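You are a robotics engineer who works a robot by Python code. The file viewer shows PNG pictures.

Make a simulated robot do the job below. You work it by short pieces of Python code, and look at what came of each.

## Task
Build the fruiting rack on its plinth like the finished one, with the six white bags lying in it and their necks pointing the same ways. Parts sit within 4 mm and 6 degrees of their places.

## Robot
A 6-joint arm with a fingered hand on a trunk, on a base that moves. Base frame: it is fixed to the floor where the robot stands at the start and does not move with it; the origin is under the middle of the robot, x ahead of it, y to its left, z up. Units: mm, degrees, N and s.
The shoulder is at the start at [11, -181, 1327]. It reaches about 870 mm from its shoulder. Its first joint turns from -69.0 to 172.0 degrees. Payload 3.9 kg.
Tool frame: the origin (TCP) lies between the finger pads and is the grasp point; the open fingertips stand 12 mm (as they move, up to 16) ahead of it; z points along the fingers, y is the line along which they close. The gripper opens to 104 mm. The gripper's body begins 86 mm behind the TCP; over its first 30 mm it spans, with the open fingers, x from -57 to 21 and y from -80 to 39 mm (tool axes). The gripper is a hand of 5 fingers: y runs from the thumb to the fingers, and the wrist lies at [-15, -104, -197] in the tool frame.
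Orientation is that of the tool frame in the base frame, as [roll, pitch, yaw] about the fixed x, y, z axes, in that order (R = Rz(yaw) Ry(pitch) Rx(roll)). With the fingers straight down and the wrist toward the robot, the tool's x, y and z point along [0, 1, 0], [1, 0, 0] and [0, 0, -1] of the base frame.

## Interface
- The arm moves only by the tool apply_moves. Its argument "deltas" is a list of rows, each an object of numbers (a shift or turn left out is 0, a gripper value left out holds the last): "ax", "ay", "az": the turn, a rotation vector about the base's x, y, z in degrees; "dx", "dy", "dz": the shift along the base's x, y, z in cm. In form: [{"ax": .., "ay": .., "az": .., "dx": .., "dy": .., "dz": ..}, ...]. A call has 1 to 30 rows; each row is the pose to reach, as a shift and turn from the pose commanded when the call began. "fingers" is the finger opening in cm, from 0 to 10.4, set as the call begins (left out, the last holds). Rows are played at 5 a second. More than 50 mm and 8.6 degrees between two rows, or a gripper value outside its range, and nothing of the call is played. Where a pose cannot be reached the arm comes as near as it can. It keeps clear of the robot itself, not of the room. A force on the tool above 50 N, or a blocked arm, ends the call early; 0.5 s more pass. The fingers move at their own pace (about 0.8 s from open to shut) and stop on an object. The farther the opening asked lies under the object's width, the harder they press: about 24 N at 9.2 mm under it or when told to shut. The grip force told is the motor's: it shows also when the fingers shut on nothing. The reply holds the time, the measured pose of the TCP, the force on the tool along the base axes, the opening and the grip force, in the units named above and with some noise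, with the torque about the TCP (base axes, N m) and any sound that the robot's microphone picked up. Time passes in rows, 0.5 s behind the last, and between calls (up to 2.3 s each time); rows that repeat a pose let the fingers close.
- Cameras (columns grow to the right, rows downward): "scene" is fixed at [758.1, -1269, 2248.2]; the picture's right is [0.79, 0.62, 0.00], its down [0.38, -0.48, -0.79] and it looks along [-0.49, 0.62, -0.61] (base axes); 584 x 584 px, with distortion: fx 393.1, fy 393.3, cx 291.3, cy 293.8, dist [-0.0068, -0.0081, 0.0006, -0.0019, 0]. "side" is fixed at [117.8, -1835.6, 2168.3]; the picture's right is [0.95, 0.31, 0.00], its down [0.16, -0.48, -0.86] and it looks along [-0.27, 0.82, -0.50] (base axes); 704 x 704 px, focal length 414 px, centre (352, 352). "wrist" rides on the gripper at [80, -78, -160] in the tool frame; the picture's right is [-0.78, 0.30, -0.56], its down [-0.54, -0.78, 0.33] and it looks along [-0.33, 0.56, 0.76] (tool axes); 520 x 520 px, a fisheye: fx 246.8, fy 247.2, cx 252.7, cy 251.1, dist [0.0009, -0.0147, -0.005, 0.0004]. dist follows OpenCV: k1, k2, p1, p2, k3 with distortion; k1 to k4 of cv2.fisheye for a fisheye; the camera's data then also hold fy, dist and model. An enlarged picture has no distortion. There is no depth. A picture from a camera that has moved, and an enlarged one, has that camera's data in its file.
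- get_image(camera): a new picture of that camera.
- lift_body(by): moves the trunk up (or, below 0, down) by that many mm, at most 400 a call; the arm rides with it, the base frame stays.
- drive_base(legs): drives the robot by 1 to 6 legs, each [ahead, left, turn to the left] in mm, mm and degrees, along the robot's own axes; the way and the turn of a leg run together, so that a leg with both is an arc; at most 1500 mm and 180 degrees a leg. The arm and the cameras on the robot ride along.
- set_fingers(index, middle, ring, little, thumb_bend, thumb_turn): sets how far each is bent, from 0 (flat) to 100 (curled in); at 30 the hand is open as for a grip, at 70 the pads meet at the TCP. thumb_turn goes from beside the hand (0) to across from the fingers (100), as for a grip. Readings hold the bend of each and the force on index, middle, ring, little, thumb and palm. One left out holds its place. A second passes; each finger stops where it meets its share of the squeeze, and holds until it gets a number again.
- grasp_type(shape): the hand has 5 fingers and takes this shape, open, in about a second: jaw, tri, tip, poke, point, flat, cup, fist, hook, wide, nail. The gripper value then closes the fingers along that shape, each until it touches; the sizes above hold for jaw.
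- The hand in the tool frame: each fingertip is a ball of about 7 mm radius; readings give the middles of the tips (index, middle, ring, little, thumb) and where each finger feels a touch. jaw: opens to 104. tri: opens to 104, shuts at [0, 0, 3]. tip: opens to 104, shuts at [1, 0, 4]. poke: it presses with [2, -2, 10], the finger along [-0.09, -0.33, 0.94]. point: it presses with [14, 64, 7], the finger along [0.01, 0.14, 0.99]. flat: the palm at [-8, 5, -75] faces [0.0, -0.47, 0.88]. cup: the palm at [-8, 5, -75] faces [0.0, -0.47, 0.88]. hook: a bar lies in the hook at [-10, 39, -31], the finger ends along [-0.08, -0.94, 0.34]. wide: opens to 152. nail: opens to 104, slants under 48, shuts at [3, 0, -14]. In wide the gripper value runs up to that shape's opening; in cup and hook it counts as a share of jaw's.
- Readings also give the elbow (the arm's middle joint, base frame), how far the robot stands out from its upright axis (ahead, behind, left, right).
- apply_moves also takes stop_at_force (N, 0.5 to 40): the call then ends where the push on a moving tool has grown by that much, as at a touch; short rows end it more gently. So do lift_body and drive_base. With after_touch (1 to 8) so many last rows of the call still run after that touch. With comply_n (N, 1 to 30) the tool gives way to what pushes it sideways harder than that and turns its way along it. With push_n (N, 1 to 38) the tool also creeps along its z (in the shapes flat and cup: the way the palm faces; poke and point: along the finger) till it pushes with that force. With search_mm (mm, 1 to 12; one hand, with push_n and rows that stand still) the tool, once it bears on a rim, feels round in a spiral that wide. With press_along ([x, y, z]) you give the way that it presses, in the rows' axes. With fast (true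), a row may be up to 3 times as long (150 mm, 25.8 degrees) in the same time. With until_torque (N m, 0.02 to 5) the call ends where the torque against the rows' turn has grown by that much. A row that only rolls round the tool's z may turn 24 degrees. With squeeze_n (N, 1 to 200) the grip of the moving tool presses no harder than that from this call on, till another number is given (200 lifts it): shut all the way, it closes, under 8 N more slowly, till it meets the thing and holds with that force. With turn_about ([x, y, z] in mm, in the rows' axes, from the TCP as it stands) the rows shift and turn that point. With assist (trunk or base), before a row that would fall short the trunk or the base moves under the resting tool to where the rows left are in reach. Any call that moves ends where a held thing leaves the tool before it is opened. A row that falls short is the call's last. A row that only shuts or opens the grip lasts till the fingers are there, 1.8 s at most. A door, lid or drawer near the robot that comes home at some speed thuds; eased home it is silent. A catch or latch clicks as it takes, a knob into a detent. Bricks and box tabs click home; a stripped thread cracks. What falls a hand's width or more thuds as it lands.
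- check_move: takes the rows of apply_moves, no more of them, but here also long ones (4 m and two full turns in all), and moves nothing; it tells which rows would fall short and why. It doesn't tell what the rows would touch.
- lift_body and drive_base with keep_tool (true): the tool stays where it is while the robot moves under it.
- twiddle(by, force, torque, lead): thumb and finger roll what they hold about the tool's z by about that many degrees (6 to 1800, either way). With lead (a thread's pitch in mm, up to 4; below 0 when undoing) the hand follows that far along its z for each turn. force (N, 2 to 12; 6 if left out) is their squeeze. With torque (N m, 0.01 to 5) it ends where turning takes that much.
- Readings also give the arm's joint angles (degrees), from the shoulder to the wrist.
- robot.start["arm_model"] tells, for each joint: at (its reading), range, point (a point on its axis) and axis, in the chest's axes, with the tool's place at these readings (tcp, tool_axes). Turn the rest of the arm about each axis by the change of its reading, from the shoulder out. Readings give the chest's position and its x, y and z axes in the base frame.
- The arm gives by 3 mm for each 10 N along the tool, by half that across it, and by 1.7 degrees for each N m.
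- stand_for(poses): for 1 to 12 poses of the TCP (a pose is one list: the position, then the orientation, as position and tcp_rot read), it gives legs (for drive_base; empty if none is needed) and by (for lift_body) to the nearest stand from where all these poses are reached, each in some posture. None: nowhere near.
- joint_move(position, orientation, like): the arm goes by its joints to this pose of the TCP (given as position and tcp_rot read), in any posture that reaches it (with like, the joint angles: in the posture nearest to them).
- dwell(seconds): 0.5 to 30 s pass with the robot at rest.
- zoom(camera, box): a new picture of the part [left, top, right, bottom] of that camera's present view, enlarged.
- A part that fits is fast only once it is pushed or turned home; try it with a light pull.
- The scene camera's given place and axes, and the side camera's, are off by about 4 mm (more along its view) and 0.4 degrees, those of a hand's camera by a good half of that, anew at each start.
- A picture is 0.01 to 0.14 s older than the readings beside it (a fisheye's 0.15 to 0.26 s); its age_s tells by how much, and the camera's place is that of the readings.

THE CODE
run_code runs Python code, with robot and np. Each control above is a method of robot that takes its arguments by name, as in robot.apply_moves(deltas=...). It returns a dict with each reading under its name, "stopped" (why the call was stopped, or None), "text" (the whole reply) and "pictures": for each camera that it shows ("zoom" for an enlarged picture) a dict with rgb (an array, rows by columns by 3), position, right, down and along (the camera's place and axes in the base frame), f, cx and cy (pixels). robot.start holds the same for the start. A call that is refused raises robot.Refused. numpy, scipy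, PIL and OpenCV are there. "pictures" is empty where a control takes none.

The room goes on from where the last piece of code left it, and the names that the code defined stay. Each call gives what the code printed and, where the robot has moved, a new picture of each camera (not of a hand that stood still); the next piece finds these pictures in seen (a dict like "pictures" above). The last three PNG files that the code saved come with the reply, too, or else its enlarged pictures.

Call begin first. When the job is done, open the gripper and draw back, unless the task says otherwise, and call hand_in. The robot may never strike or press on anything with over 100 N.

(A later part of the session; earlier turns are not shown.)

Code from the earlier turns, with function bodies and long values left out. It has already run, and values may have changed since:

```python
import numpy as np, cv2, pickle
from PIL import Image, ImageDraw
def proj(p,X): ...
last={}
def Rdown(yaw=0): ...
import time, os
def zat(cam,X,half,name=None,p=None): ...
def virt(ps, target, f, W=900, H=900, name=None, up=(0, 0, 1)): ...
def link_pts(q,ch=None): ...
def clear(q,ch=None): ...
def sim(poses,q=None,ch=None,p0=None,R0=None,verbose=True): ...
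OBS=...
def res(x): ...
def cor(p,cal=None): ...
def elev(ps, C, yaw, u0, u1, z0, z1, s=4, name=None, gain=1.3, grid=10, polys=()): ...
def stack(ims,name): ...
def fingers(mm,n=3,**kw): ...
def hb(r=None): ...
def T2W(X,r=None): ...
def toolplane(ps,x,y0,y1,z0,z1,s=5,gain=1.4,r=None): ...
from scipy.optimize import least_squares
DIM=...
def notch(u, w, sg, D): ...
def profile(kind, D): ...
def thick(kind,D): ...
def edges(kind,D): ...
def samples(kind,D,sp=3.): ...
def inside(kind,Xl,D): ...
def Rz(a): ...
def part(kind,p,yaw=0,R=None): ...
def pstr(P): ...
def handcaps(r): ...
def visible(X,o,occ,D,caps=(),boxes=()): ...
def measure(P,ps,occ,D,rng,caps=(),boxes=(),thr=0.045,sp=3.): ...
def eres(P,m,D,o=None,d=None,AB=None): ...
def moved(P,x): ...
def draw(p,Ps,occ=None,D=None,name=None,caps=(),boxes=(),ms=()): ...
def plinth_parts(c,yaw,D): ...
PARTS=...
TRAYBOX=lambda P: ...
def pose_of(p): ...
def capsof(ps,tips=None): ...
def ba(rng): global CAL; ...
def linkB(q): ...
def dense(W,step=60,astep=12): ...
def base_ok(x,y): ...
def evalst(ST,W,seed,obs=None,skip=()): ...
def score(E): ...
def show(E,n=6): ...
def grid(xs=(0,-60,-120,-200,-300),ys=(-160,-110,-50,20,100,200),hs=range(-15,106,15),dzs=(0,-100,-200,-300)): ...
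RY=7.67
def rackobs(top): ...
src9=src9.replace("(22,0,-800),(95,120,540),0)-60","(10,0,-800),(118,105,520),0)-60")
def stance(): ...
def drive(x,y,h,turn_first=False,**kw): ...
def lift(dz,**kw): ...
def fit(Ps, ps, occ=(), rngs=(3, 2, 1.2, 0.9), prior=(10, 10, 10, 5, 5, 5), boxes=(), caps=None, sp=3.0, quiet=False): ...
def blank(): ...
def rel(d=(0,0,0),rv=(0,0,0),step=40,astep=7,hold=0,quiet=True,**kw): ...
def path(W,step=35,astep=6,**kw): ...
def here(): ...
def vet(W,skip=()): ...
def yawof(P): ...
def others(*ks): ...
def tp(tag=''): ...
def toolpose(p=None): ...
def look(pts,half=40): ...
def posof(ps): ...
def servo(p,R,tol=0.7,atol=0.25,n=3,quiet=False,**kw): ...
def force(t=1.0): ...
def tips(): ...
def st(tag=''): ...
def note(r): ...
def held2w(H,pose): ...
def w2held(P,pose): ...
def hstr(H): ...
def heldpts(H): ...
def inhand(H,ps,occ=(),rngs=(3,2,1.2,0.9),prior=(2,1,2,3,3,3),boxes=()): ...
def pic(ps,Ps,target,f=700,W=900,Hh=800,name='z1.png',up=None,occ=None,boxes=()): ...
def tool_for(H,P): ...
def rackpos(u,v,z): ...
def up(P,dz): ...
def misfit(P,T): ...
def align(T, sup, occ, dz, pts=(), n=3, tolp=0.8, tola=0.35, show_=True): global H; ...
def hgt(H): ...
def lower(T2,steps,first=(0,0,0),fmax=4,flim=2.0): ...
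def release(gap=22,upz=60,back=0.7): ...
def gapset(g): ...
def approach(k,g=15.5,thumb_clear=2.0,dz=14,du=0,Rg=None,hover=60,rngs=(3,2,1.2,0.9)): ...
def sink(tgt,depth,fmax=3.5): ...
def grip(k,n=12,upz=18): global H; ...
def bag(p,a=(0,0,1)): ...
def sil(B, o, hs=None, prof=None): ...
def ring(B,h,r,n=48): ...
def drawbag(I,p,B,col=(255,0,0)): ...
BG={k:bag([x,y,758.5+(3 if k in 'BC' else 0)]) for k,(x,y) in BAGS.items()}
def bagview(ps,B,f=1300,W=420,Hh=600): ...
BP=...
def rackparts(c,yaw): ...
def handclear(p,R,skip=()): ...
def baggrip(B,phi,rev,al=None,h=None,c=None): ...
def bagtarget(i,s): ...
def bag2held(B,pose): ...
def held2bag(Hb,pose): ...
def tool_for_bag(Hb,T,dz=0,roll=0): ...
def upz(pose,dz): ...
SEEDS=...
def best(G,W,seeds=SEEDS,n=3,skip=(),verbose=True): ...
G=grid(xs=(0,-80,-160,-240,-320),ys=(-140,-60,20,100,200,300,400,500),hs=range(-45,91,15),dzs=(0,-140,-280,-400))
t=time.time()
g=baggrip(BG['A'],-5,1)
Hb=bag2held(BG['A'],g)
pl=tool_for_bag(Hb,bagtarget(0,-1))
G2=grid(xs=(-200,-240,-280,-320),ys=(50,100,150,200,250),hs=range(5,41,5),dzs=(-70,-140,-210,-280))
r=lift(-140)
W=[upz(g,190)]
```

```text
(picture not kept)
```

```python
src9=src9.replace("Rb=Rot.from_euler('z',ST[:,2:3],degrees=True).as_matrix()\n    C=np.c_[ST[:,:2],1326.6+ST[:,3]]+Rb@np.array([-26.8,-2,0])",
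 "Rh=Rot.from_euler('z',ST[:,2:3],degrees=True).as_matrix();Rb=Rh@Rot.from_euler('y',0.15-0.03*ST[:,3:4],degrees=True).as_matrix()\n    C=np.c_[ST[:,:2],1326.6+ST[:,3]]+np.einsum('nij,nj->ni',Rh,np.c_[-26.8-0.11*ST[:,3],np.full(N,-4.),np.zeros(N)])")
assert 'Rh=' in src9;open('h9.py','w').write(src9);exec(src9)
src19='''
from scipy.ndimage import gaussian_filter1d as gf
def _bprof():
    P=np.r_[[(0,20)],BP,[(138,10)]];s=np.r_[0,np.cumsum(np.linalg.norm(np.diff(P,axis=0),axis=1))];t=np.arange(0,s[-1],0.2)
    h=gf(np.interp(t,s,P[:,0]),3,mode='nearest');r=gf(np.interp(t,s,P[:,1]),3,mode='nearest');dh=np.gradient(h);dr=np.gradient(r);l=np.hypot(dh,dr)
    return h,r,dh/l,-dr/l
BH,BR,BNR,BNH=_bprof()
def outline(B,o):
    a=B['a'];w=o-B['p'];wa=w@a;wp=w-wa*a;L=np.linalg.norm(wp);e1=wp/L;e2=np.cross(a,e1);I=[];TH=[]
    for th in np.radians(np.arange(-177,180,6.)):
        g=BNR*(L*np.cos(th)-BR)+BNH*(wa-BH)
        for i in np.where(g[:-1]*g[1:]<0)[0]:
            if abs(BNH[i])>0.25: I.append(i);TH.append(th)
    for i in range(0,len(BH),12):
        if BNR[i]>0.6:
            c=(BR[i]-BNH[i]*(wa-BH[i])/BNR[i])/L
            if abs(c)<0.95: I+=[i,i];TH+=[np.arccos(c),-np.arccos(c)]
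    I=np.array(I);TH=np.array(TH);u=np.cos(TH)[:,None]*e1+np.sin(TH)[:,None]*e2
    return B['p']+BH[I,None]*a+BR[I,None]*u,BNR[I,None]*u+BNH[I,None]*a,BH[I]
def bagd(B,Y):
    w=Y-B['p'];h=w@B['a'];r=np.linalg.norm(w-h[...,None]*B['a'],axis=-1);return np.where((h>0.3)&(h<137.7),r-np.interp(h,*BP.T)+0.6,1.)
def bagmeas(B,pc,rng,caps,occ=(),obags=(),thr=0.05):
    o=np.array(pc[0]['position']);X,N,Hh=outline(B,o);d=X-o;d/=np.linalg.norm(d,axis=1)[:,None]
    v=visible(X,o,occ,DIM,caps,[(lambda Y,b=b:bagd(b,Y)) for b in [B]+list(obags)])&(d@pc[0]['along']>0.5)
    n=N-d*(N*d).sum(1)[:,None];n/=np.linalg.norm(n,axis=1)[:,None];E=np.cross(n,d);best=np.zeros(len(X));bi=np.full(len(X),-1)
    for i,p in enumerate(pc):
        if p.get('dist') is not None and len(pc)>1: continue
        u=proj(p,X);W=p['rgb'].shape[1];sc=np.linalg.norm(proj(p,X+n)-u,axis=1);m=(u>sc[:,None]*(rng+1)+2).all(1)&(u<W-3-sc[:,None]*(rng+1)).all(1)&(sc>best);best[m]=sc[m];bi[m]=i
    v&=bi>=0;h=0.2;s=np.arange(-rng-1,rng+1.01,h);off=np.zeros(len(X));stg=np.zeros(len(X))
    for i in set(bi[v]):
        k=np.where(v&(bi==i))[0];p=pc[i]
        if '_l' not in p: p['_l']=np.log(p['rgb'].astype(np.float32)+25)
        Y=X[k,None,None]+n[k,None,None]*s[None,:,None,None]+E[k,None,None]*np.linspace(-1,1,5)[None,None,:,None]
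        u=proj(p,Y.reshape(-1,3)).reshape(len(k),-1,2).astype(np.float32);I=cv2.remap(p['_l'],u[...,0],u[...,1],cv2.INTER_LINEAR).reshape(len(k),len(s),5,3).mean(2)
        g=gf(I,2.0,axis=1,order=1,mode='nearest').mean(2)/h*np.where(Hh[k]<111,-1,1)[:,None]*1.7;g=np.maximum(g,0)
        pk=(g[:,1:-1]>g[:,:-2])&(g[:,1:-1]>=g[:,2:])&(np.abs(s[1:-1])<=rng);sc=np.where(pk,g[:,1:-1]*np.exp(-(s[1:-1]/rng)**2),0);j=sc.argmax(1)+1
        off[k]=s[j];stg[k]=np.where(sc.max(1)>0,g[np.arange(len(k)),j],0)
    v&=stg>thr
    return X[v],n[v],off[v],Hh[v]
def bagfit(B,ps,rngs=(6,4,2.5,1.5,1.5),prior=(6,6,6,4,4),occ=(),obags=(),caps=None,quiet=False,hc=55):
    pc=cor(ps);caps=capsof(ps) if caps is None else caps;a0=B['a'];e1=np.cross(a0,[0,0,1.] if abs(a0[2])<.7 else [0,1.,0]);e1/=np.linalg.norm(e1);e2=np.cross(a0,e1);c0=B['p']+hc*a0
    def mk(x):
        a=a0+e1*np.radians(x[3])+e2*np.radians(x[4]);a/=np.linalg.norm(a);return dict(p=c0+x[0]*e1+x[1]*e2+x[2]*a0-hc*a,a=a)
    x=np.zeros(5)
    for rng in rngs:
        Bc=mk(x);X,n,off,Hh=bagmeas(Bc,pc,rng,caps,occ,obags);sg=max(0.5,rng/4);U=X-Bc['p']-Hh[:,None]*Bc['a'];Y=X+n*off[:,None]
        def e_(x):
            b=mk(x);U2=U-(U@(b['a']-Bc['a']))[:,None]*Bc['a'];return ((b['p']+Hh[:,None]*b['a']+U2-Y)*n).sum(1)
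        def f(x):
            e=e_(x)/sg;return np.r_[np.sign(e)*np.sqrt(np.log1p(e*e))*0.5,x/np.array(prior)]
        s=least_squares(f,x,max_nfev=25);x=s.x
    e=e_(x);Bc=mk(x)
    if not quiet: print('bagfit n',len(e),'inl %.2f med %.2f'%(np.mean(np.abs(e)<0.7),np.median(np.abs(e))),'x',x,'sd',np.sqrt(np.diag(np.linalg.inv(s.jac.T@s.jac))),'p',Bc['p'],'a',Bc['a'].round(3).tolist())
    return Bc
def bagpts(B): return [B['p']+B['a']*h for h in (10,65,120)]
def bagpic(ps,Bs,target,f=650,W=900,Hh=750,name='z1.png',Ps=(),up=(0,0,1)):
    v=virt(cor(ps),target,f,W,Hh,up=up);caps=capsof(ps);I=draw(v,list(Ps),caps=caps,boxes=[(lambda Y,b=b:bagd(b,Y)) for b in Bs]);d=ImageDraw.Draw(I)
    for B in Bs:
        X=outline(B,v['position'])[0];X=X[visible(X,v['position'],Ps,DIM,caps,[(lambda Y,b=b:bagd(b,Y)) for b in Bs])]
        for u in proj(v,X) if len(X) else []: d.rectangle([u[0]-.6,u[1]-.6,u[0]+.8,u[1]+.8],fill=(255,0,0))
    I.save(name)
'''
open('h19.py','w').write(src19); exec(src19)
fingers(104,5);hb()
ps=look(bagpts(BG['A']),50)
B=bagfit(BG['A'],ps,prior=(6,6,1,.2,.2))
bagpic(ps,[B],B['p']+[0,0,70])
```

```text
gap 97.0 ff 0.0 [0.1, 0.0, 0.0, 0.0, 0.1, 0.1] tips [[6.3, 58.7, 3.2], [-11.1, 58.5, 4.0], [-28.3, 59.4, -0.5], [-42.7, 56.0, -18.5], [1.5, -59.8, 0.5]] bend [30.0, 30.0, 30.0, 31.0, 35.0, 97.0]
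bagfit n 185 inl 0.84 med 0.29 x [-2.14  0.53  1.09 -0.05 -0.08] sd [0.43 0.16 0.33 0.19 0.14] p [362.09  55.4  759.59] a [0.001, 0.001, 1.0]
at 220 s; pictures: scene, wrist, side, z1.png
```

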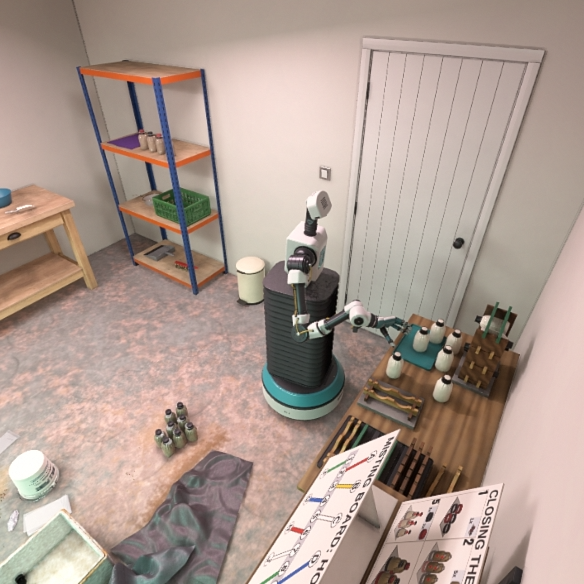

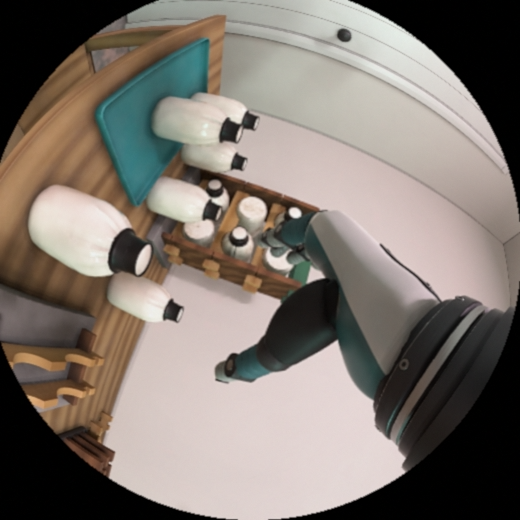

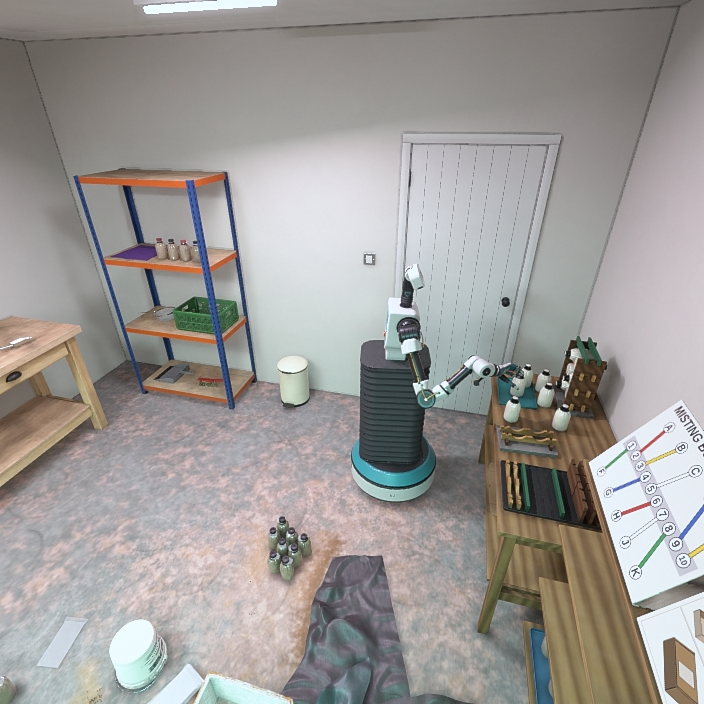

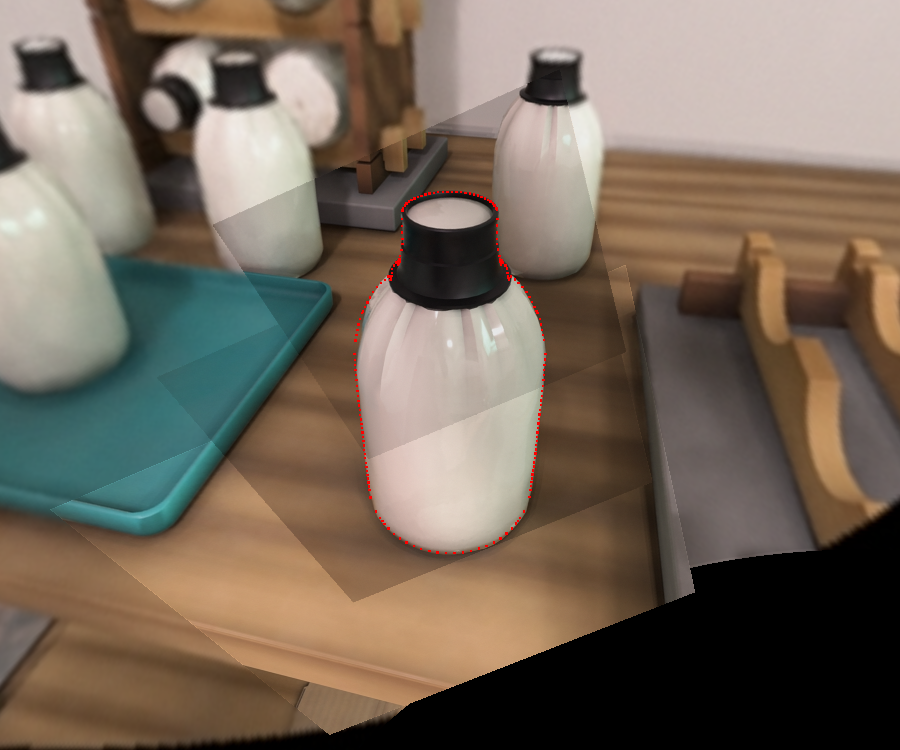

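```python
BG['A']=bag([361,55.7,759]);g=baggrip(BG['A'],-5,1)
W=[upz(g,100),g]
if vet(W,skip=('bagA',)):
    servo(*upz(g,150),n=1);path([upz(g,100)],step=20);servo(*upz(g,70),n=1)
    r=rel(g[0]+[0,0,5]-toolpose()[0],step=5,stop_at_force=4);servo(*g,n=2);st()
    ps=look(bagpts(BG['A']),55)
    B=bagfit(BG['A'],ps,prior=(4,4,1,.2,.2));Hb=bag2held(B,posof(ps));print(Hb)
    bagpic(ps,[B],B['p']+[0,0,60],500)
    zat('side',T2W([0,0,-40]),40,'z2.png');zat('scene',T2W([0,0,-40]),40,'z3.png')
```

```text
st [-279.  201.   15. -140.] score 1.42 mg 21 cl 59 sv 82 self 59 [ 16.  33. 123.  40. -58. -72.] [  6.  22. 103.  46. -37. -99.]
every row is in reach
servo 1 at [357.96  55.9  954.42] err [-0.45  0.11  0.58] [-0.05  0.27  0.11] F [-0.4, -0.2, -0.1]
 pos [358.6  55.6 905.8] rot [179.8  64.5 175.2] F [-0.4 -0.8  0.3] T [0.01, -0.02, -0.01] gap 97.0 ff 0.2 stop: None
servo 1 at [355.95  55.91 873.77] err [1.56 0.09 1.23] [-0.15  0.06  0.11] F [-0.3, -0.1, 0.3]
servo 1 at [357.28  56.59 805.  ] err [ 0.23 -0.59 -0.  ] [-0.12  0.13  0.1 ] F [0.2, -0.3, -0.1]
 p [357.28  56.64 805.06] F [-0.27 -0.16 -0.01] T [0.01, -0.02, 0.01] ff [0.2, 0.1, 0.0, 0.0, 0.0, 0.0] gap 97.0 tips [[6.3, 58.7, 3.2], [-11.1, 58.5, 4.0], [1.5, -59.8, 0.5]] 
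bagfit n 57 inl 0.70 med 0.34 x [ 0.6  -0.05  1.17 -0.03  0.  ] sd [1.28 0.48 0.42 0.2  0.2 ] p [360.37  55.75 760.17] a [0.0, -0.0, 1.0]
{'p': array([39.41, -0.72, 21.7 ]), 'a': array([-0.91,  0.  , -0.42])}
at 241 s; pictures: scene, wrist, side, z1.png, z2.png, z3.png
```

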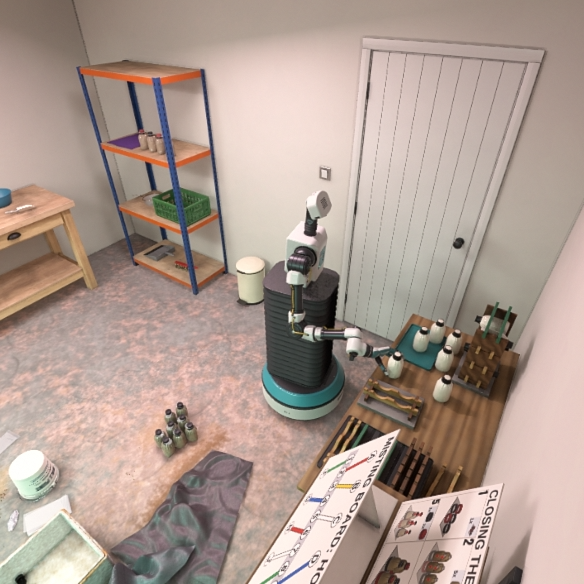

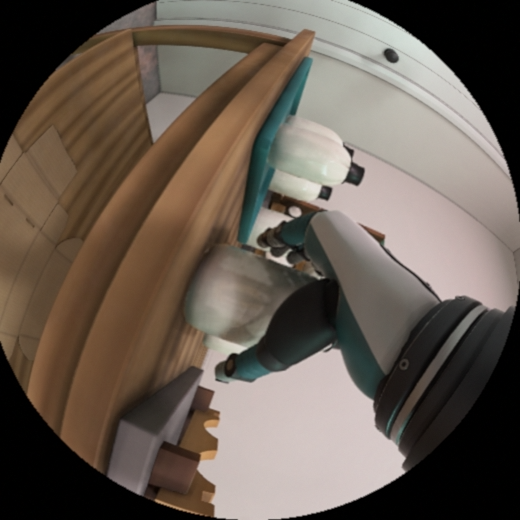

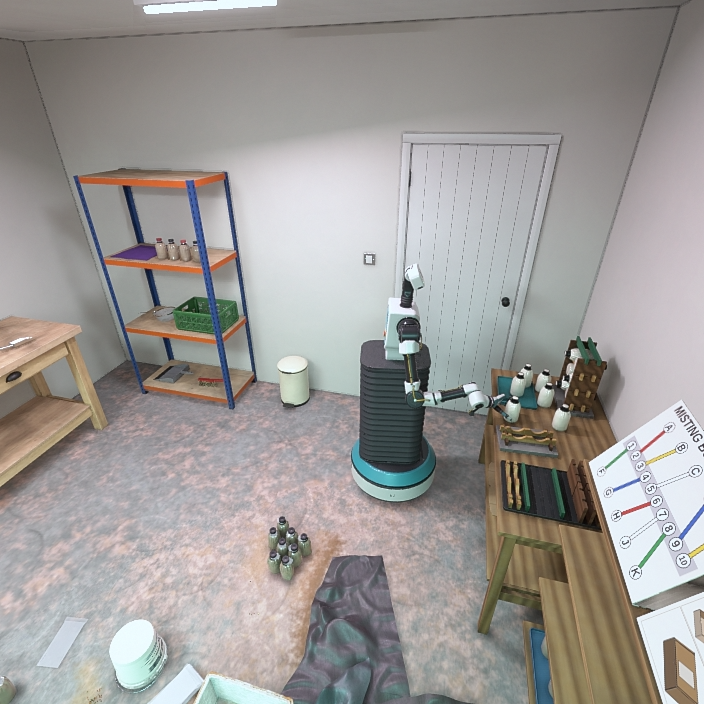

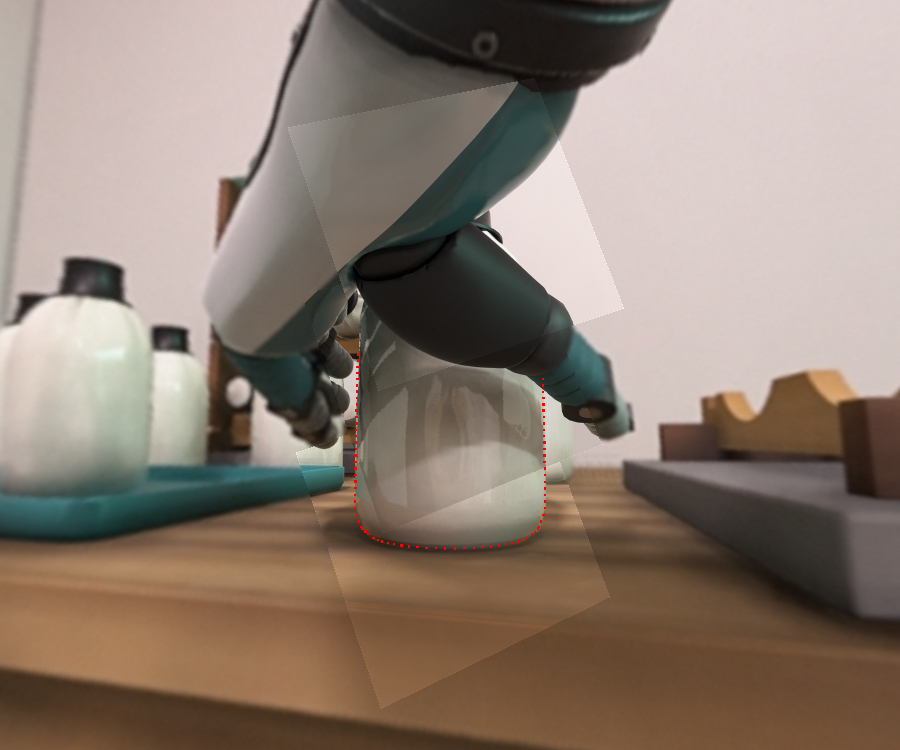

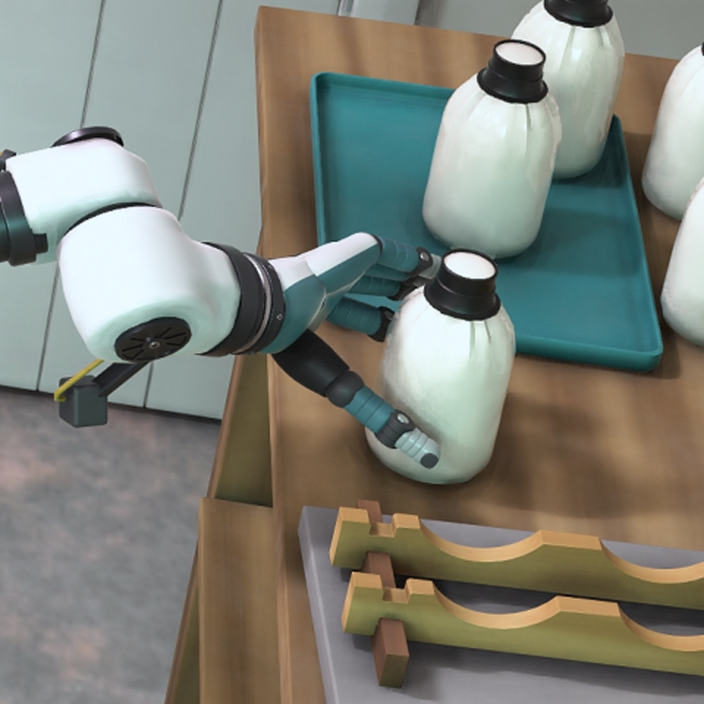

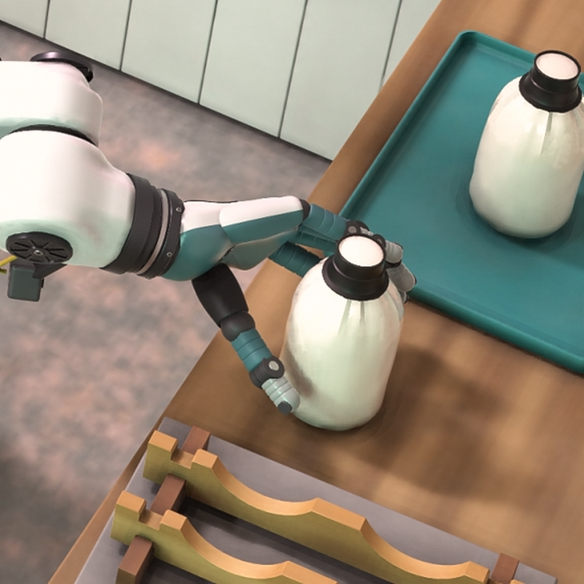

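```python
fingers(82,5);hb()
fingers(0,10,squeeze_n=5);st('5N');hb()
fingers(0,6,squeeze_n=12);st('12N');hb();print([l for l in last['text'].split('\n') if l.startswith('touch')])
rel((0,0,10),step=2,hold=5);st()
print(force(1.5),last['torque'])
ps=look(bagpts(held2bag(Hb,toolpose())),55)
B=bagfit(held2bag(Hb,posof(ps)),ps,prior=(3,3,2,2,2));Hb2=bag2held(B,posof(ps));print(Hb2)
bagpic(ps,[B],B['p']+[0,0,60],500)
zat('side',T2W([0,0,-40]),40,'z2.png');
```

```text
gap 81.0 ff 0.2 [0.1, 0.0, 0.0, 0.4, 0.0, 0.0] tips [[5.7, 47.8, 3.3], [-11.1, 48.4, 3.4], [-27.0, 49.2, -0.4], [-42.1, 46.2, -14.5], [-0.1, -48.9, 3.4]] bend [38.0, 38.0, 38.0, 41.0, 39.0, 98.0]
5N p [357.44  56.58 804.99] F [ 0.16 -0.15  0.2 ] T [-0.01, 0.02, -0.01] ff [2.4, 1.9, 1.1, 0.0, 5.7, 0.0] gap 65.7 tips [[5.6, 38.4, 3.8], [-10.9, 38.9, 3.8], [-0.3, -45.0, 3.9]] 
gap 65.7 ff 5.5 [2.4, 1.9, 1.1, 0.0, 5.7, 0.0] tips [[5.6, 38.4, 3.8], [-10.9, 38.9, 3.8], [-27.2, 36.9, 0.1], [-43.1, 42.7, -13.1], [-0.3, -45.0, 3.9]] bend [46.0, 46.0, 47.0, 44.0, 44.0, 99.0]
12N p [357.41  56.67 805.13] F [ 0.23 -0.36  0.19] T [-0.05, 0.02, 0.04] ff [5.9, 3.8, 1.7, 0.7, 12.2, 0.0] gap 65.1 tips [[5.6, 38.4, 3.8], [-10.5, 38.4, 3.7], [-0.3, -45.0, 3.9]] 
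gap 65.1 ff 11.6 [5.9, 3.8, 1.7, 0.7, 12.2, 0.0] tips [[5.6, 38.4, 3.8], [-10.5, 38.4, 3.7], [-28.3, 37.5, -0.3], [-42.1, 39.0, -13.3], [-0.3, -45.0, 3.9]] bend [46.0, 46.0, 47.0, 48.0, 44.0, 99.0]
['touch: [[6.0, 32.8, 5.0], [-11.4, 32.8, 2.6], [-27.1, 31.9, -0.2], [-41.6, 33.8, -12.9], [0.2, -39.0, 1.6]]']
 p [357.64  56.04 814.56] F [-0.38  0.12 -2.72] T [0.01, 0.0, -0.03] ff [5.8, 3.7, 2.0, 1.0, 12.6, 0.1] gap 64.7 tips [[5.6, 38.4, 3.8], [-10.5, 38.4, 3.7], [1.4, -42.7, 2.7]] 
[-0.05  0.23 -2.65] [0.02, 0.01, -0.03]
bagfit n 62 inl 0.82 med 0.29 x [-0.09  2.21 -1.11  0.75  0.52] sd [1.4  0.75 0.58 1.27 0.87] p [361.49  53.47 768.58] a [-0.012, -0.01, 1.0]
{'p': array([40.  , -2.36, 23.03]), 'a': array([-0.9 , -0.01, -0.43])}
at 253 s; pictures: scene, wrist, side, z1.png, z2.png
```

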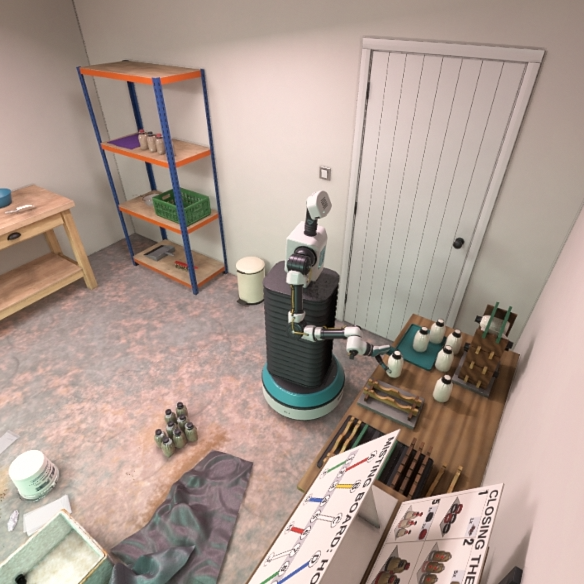

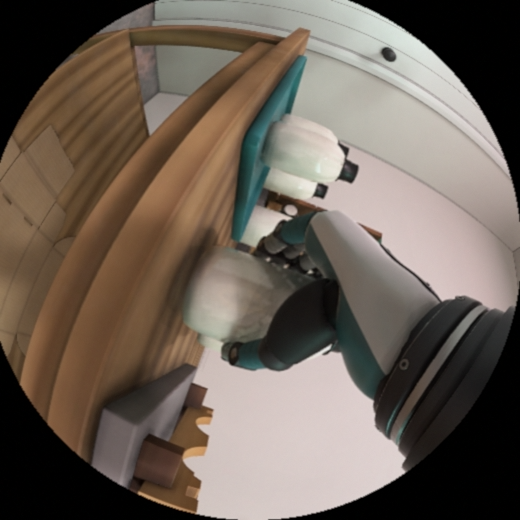

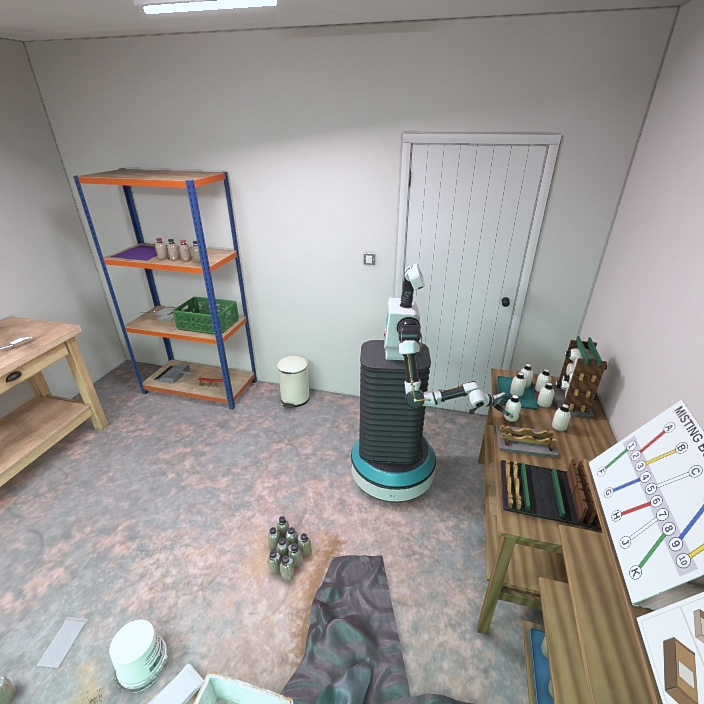

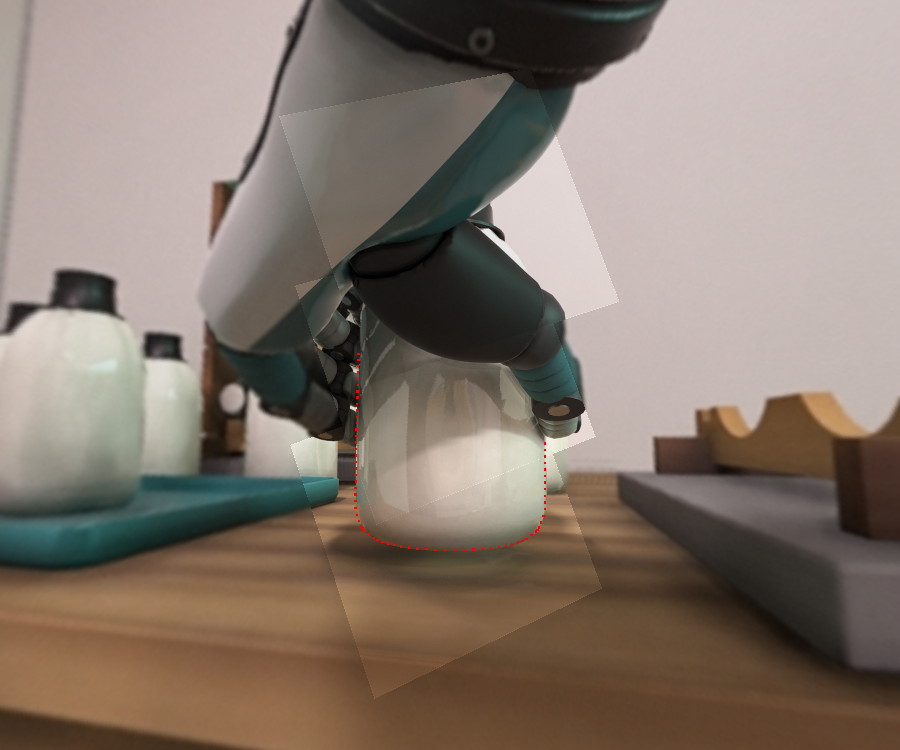

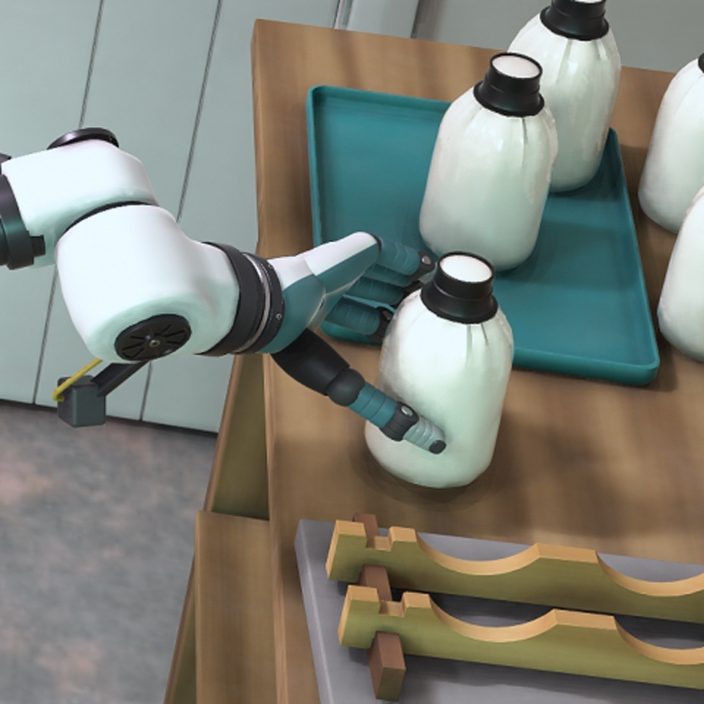

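```python
fingers(0,4,squeeze_n=16);hb();Hb=Hb2
del OBS['bagA'];del BG['A']
TB=bagtarget(0,-1);pl=tool_for_bag(Hb,TB)
W=[upz(here(),150),upz(pl,130),upz(pl,45)]
if vet(W):
    path(W,step=20,astep=4);st();hb()
    ps=look(bagpts(held2bag(Hb,toolpose()))+[rackpos(-100,28,10),rackpos(48,28,10),rackpos(100,28,10),rackpos(-100,-28,10)],48)
    B=bagfit(held2bag(Hb,posof(ps)),ps,prior=(3,3,2,2,2));Hb=bag2held(B,posof(ps));print(Hb)
    bagpic(ps,[B],T2W([20,0,10]),550,Ps=[PARTS[k] for k in('R0a','R0b','sillL','sillR')],up=(0,1,0))
    zat('side',T2W([0,0,0]),35,'z2.png');zat('scene',T2W([0,0,0]),35,'z3.png')
```

```text
gap 64.3 ff 16.5 [7.6, 4.4, 2.6, 1.2, 15.6, 0.0] tips [[5.6, 38.4, 3.8], [-10.5, 38.4, 3.7], [-27.0, 37.0, -0.4], [-42.4, 37.9, -11.4], [-0.3, -43.1, 2.7]] bend [46.0, 46.0, 47.0, 48.0, 45.0, 100.0]
st [-279.  201.   15. -140.] score 1.40 mg 24 cl 65 sv 70 self 61 [  6.  22. 104.  45. -37. -97.] [ 34.  48.  75.  68. -72.   4.]
every row is in reach
 pos [ 385.4 -113.6  888.8] rot [180.  -25.6  98.2] F [-0.4  0.1 -3.3] T [0.03, 0.01, -0.02] gap 63.8 ff 16.0 stop: None
 p [ 386.3  -113.51  888.25] F [-0.4  0.1 -3.3] T [0.03, 0.01, -0.02] ff [8.4, 3.8, 2.6, 1.3, 15.6, 0.1] gap 63.8 tips [[5.0, 37.9, 4.0], [-12.5, 38.0, 4.0], [-0.3, -43.1, 2.7]] 
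gap 63.8 ff 16.0 [8.4, 3.8, 2.6, 1.3, 15.6, 0.1] tips [[5.0, 37.9, 4.0], [-12.5, 38.0, 4.0], [-27.4, 36.4, 0.8], [-42.4, 37.9, -11.4], [-0.3, -43.1, 2.7]] bend [47.0, 46.0, 48.0, 49.0, 45.0, 99.0]
bagfit n 70 inl 0.94 med 0.11 x [ 0.65 -0.3   0.36  0.39 -1.31] sd [0.66 1.08 0.49 0.83 1.16] p [377.53 -68.66 884.16] a [0.127, -0.992, 0.023]
{'p': array([39.25, -2.63, 23.74]), 'a': array([-0.89, -0.01, -0.45])}
at 264 s; pictures: scene, wrist, side, z1.png, z2.png, z3.png
```

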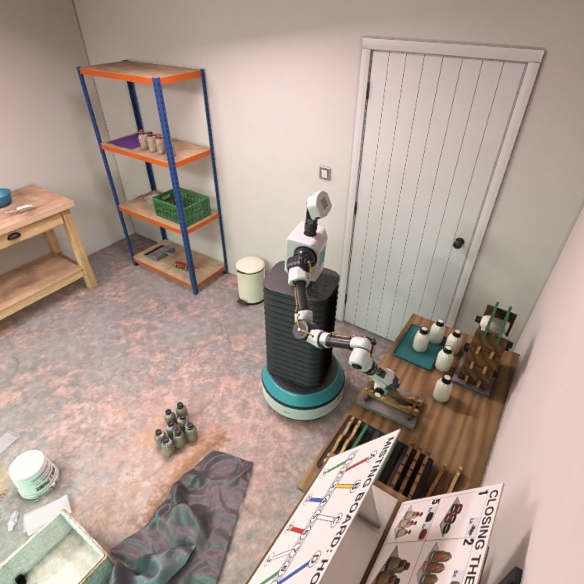

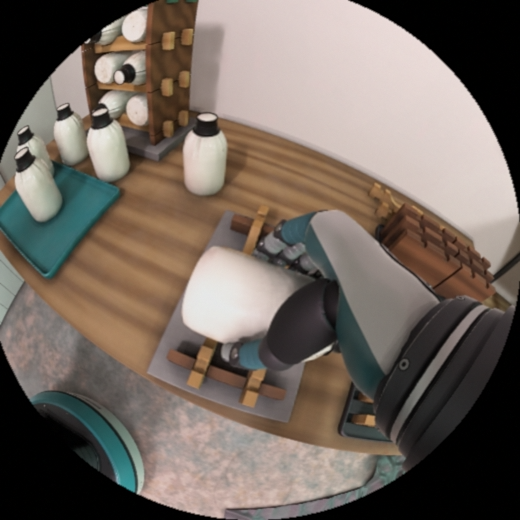

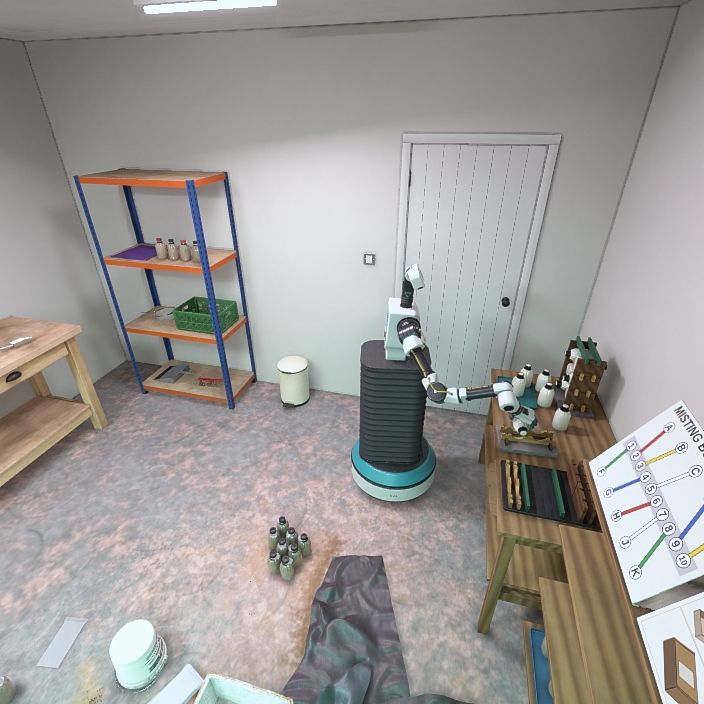

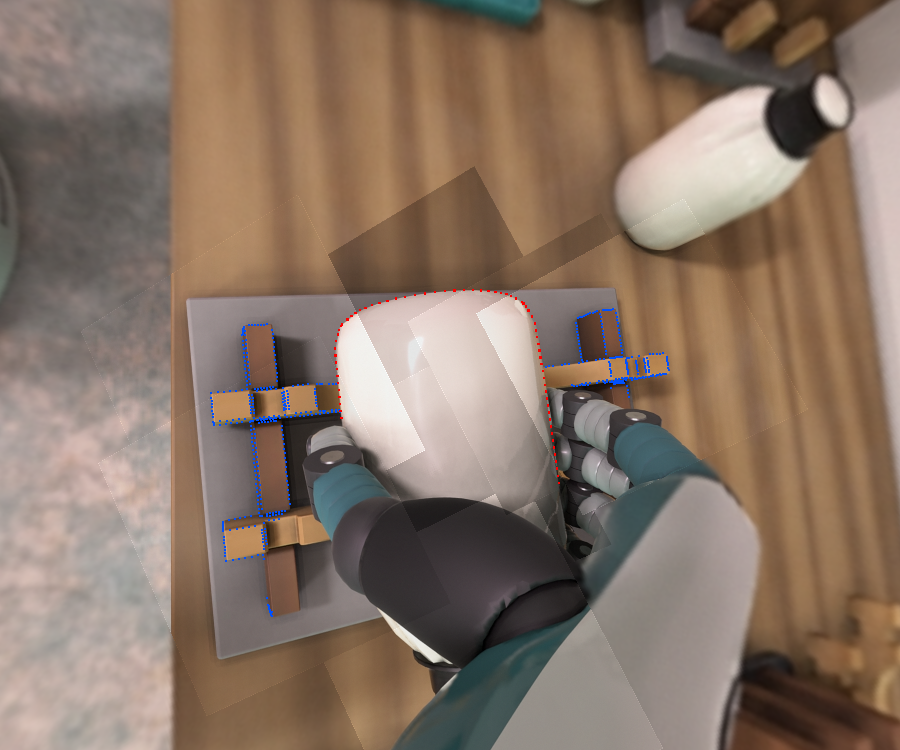

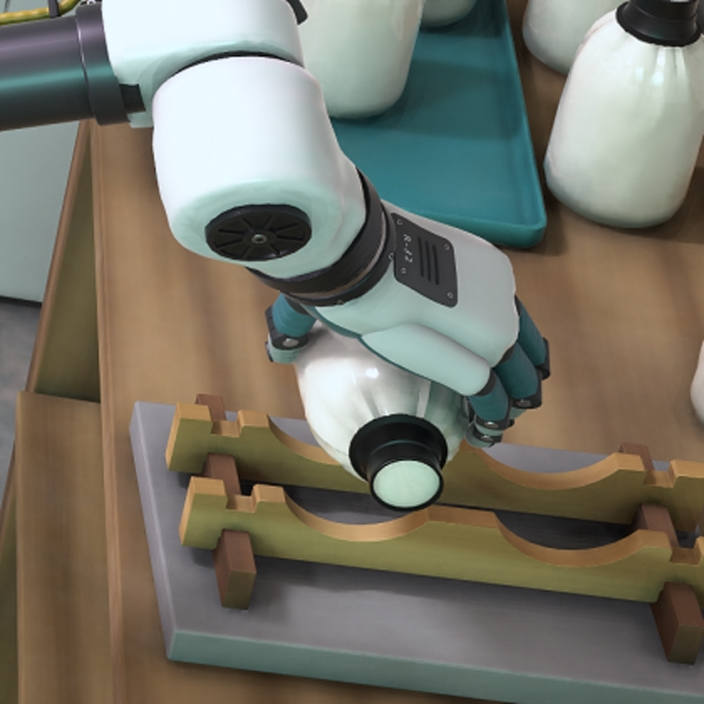

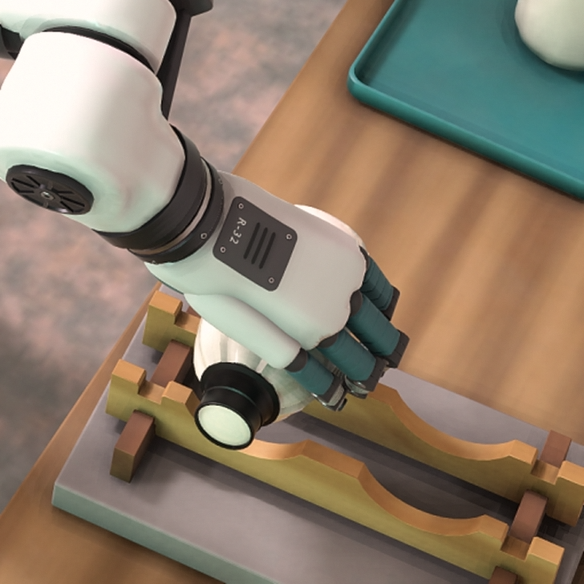

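```python
src20='''
def bagoff(B,T):
    Rr=Rz(RY);c=Rr.T@((B['p']+50*B['a'])-(T['p']+50*T['a']));a=Rr.T@B['a'];return c,np.degrees([np.arcsin(a[0]),np.arcsin(a[2])])
def baglower(TB,roll=0,steps=(6,2.5,0.5,-1,-2.5,-4,-5.5),w=2.7):
    for z in steps:
        p,R=toolpose();tp,tR=tool_for_bag(Hb,TB,z,roll);d=tp-p;d[:2]*=0.6 if z>1 else 0
        r=rel(d,step=1.2,hold=5,stop_at_force=6);F=np.array(last.get('mean force',last['force']))
        print('off',*bagoff(held2bag(Hb,toolpose()),TB),'F',F,'T',last['torque'],r['stopped'] or '')
        if r['stopped'] or F[2]>-0.5: break
'''
open('h20.py','w').write(src20); exec(src20)
servo(*tool_for_bag(Hb,TB,14),n=2)
ps=look(bagpts(held2bag(Hb,toolpose()))+[rackpos(-100,28,10),rackpos(48,28,10),rackpos(100,28,10),rackpos(-100,-28,10)],48)
B=bagfit(held2bag(Hb,posof(ps)),ps,prior=(2,2,2,1.5,1.5),occ=[PARTS['R0a'],PARTS['R0b']]);Hb=bag2held(B,posof(ps));print(Hb,bagoff(B,TB))
Q=fit([PARTS[k] for k in('R0b','R0a','sillL','sillR')],ps,prior=(2,2,1,.1,.1,.2),boxes=[lambda Y:bagd(B,Y)])
baglower(TB)
zat('side',T2W([0,0,0]),30,'z2.png');
```

```text
servo 2 at [ 385.97 -114.19  856.97] err [-0.64  0.59  1.17] [ 0.05 -0.04 -0.17] F [0.1, -0.2, -3.0]
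bagfit n 69 inl 0.91 med 0.12 x [ 0.3  -0.4   0.24  0.35 -0.16] sd [0.6  0.97 0.45 0.74 1.01] p [376.53 -69.75 853.8 ] a [0.13, -0.991, 0.004]
{'p': array([39.15, -2.6 , 23.41]), 'a': array([-0.89, -0.02, -0.45])} (array([ 0.27, -1.06, 13.28]), array([-0.19,  0.21]))
fit n 337 inl 0.85 med 0.15 x [ 1.19 -0.21 -0.62 -0.02  0.02  0.01] sd [0.05 0.05 0.18 0.09 0.07 0.03] 
    rail p=[425.25 -84.1  821.08] yaw -172.32 pitch 0.02 roll -0.02
off [ 0.16 -0.13  6.92] [-0.16  0.22] F [-0.11 -0.06 -2.4 ] T [0.04, 0.0, 0.0] 
off [ 0.25 -0.43  3.04] [-0.16  0.18] F [-0.64  0.13 -1.93] T [0.01, 0.0, -0.01] 
off [-0.73 -0.31  1.26] [-0.04  0.24] F [-0.75  0.23  1.61] T [0.06, -0.06, 0.01]
at 272 s; pictures: scene, wrist, side, z2.png
```

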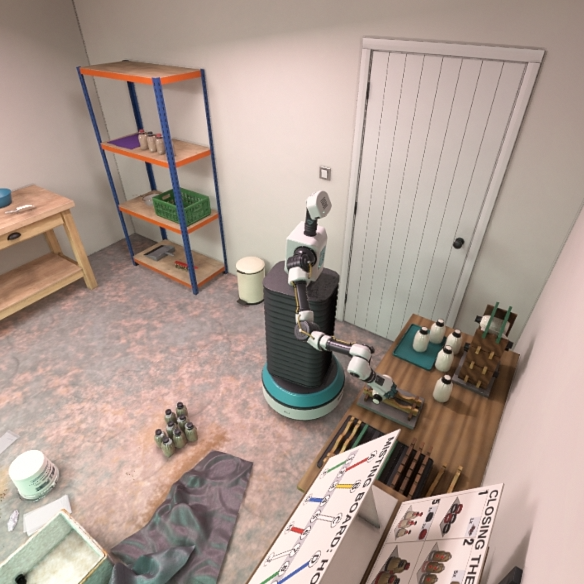

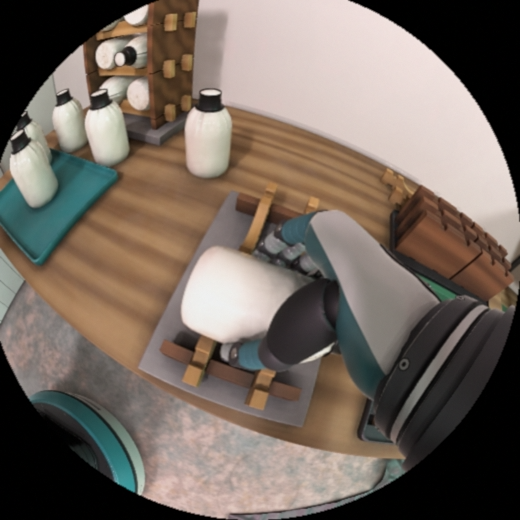

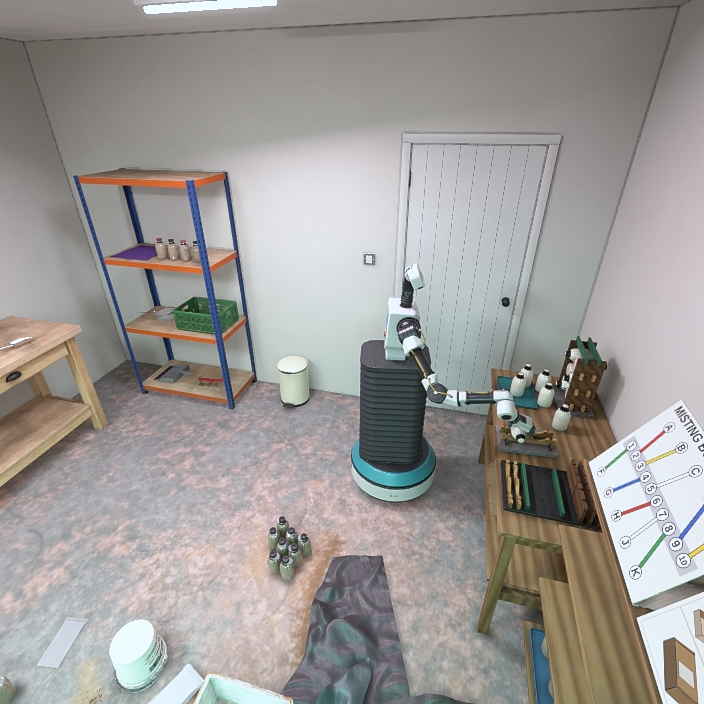

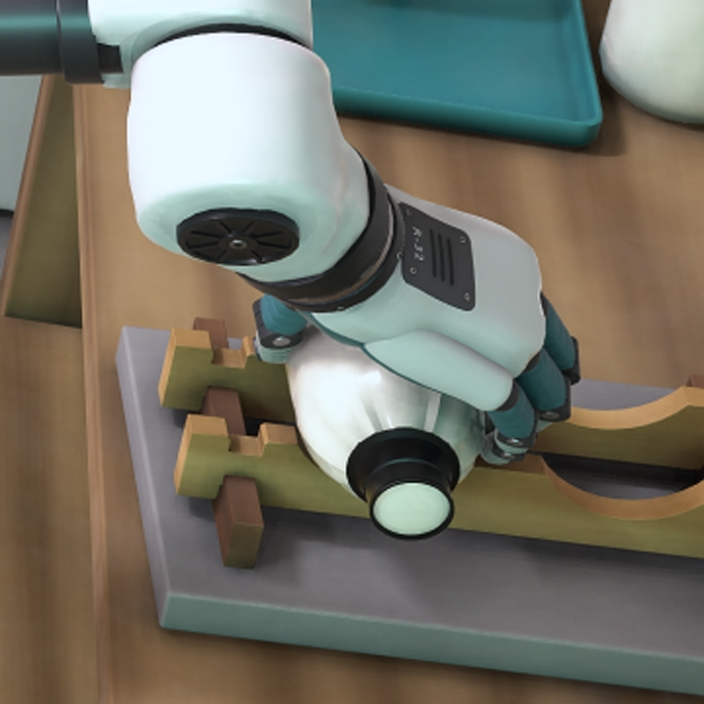

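```python
fingers(0,4,squeeze_n=4);st()
fingers(88,7);st();hb()
rel((0,0,25),step=3,stop_at_force=3);rel((0,0,60),step=12)
ps=look(bagpts(TB)+[rackpos(-100,28,10),rackpos(48,28,10),rackpos(100,28,10),rackpos(-100,-28,10)],45)
RP=[PARTS[k] for k in('R0b','R0a','sillL','sillR')]
B=bagfit(TB,ps,prior=(3,3,5,1,1),occ=RP);print(bagoff(B,TB))
Q=fit(RP,ps,prior=(2,2,1,.1,.1,.2),boxes=[lambda Y:bagd(B,Y)])
bagpic(ps,[B],rackpos(-20,0,30),750,Ps=Q,up=(0,1,0))
LAID={(0,-1):B}
```

```text
p [ 384.94 -113.72  844.71] F [-0.24  0.44  1.47] T [-0.02, -0.06, 0.03] ff [2.6, 0.9, 0.9, 1.2, 5.5, 0.0] gap 64.3 tips [[6.4, 36.8, 4.1], [-12.0, 38.4, 3.5], [-0.3, -45.3, 3.7]] 
 p [ 385.21 -113.27  844.36] F [0.21 0.   0.33] T [-0.01, 0.0, 0.01] ff [0.1, 0.0, 0.1, 0.0, 0.0, 0.1] gap 86.3 tips [[6.5, 51.6, 4.1], [-10.5, 50.2, 3.7], [-0.3, -51.8, 3.2]] 
gap 86.3 ff 0.0 [0.1, 0.0, 0.1, 0.0, 0.0, 0.1] tips [[6.5, 51.6, 4.1], [-10.5, 50.2, 3.7], [-27.3, 51.3, 0.1], [-42.3, 49.3, -15.1], [-0.3, -51.8, 3.2]] bend [36.0, 36.0, 36.0, 38.0, 38.0, 98.0]
bagfit n 72 inl 1.00 med 0.11 x [ 1.47 -1.57  0.08  0.41 -0.15] sd [0.56 1.38 0.43 0.53 0.8 ] p [374.9  -68.98 842.13] a [0.126, -0.992, 0.003]
(array([-1.44, -0.08,  1.56]), array([-0.41,  0.15]))
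fit n 308 inl 0.82 med 0.17 x [ 0.69  0.13 -0.58 -0.04 -0.02 -0.07] sd [0.06 0.05 0.24 0.09 0.08 0.03] 
    rail p=[425.84 -84.38 821.14] yaw -172.40 pitch -0.02 roll -0.04
at 280 s; pictures: scene, wrist, side, z1.png
```

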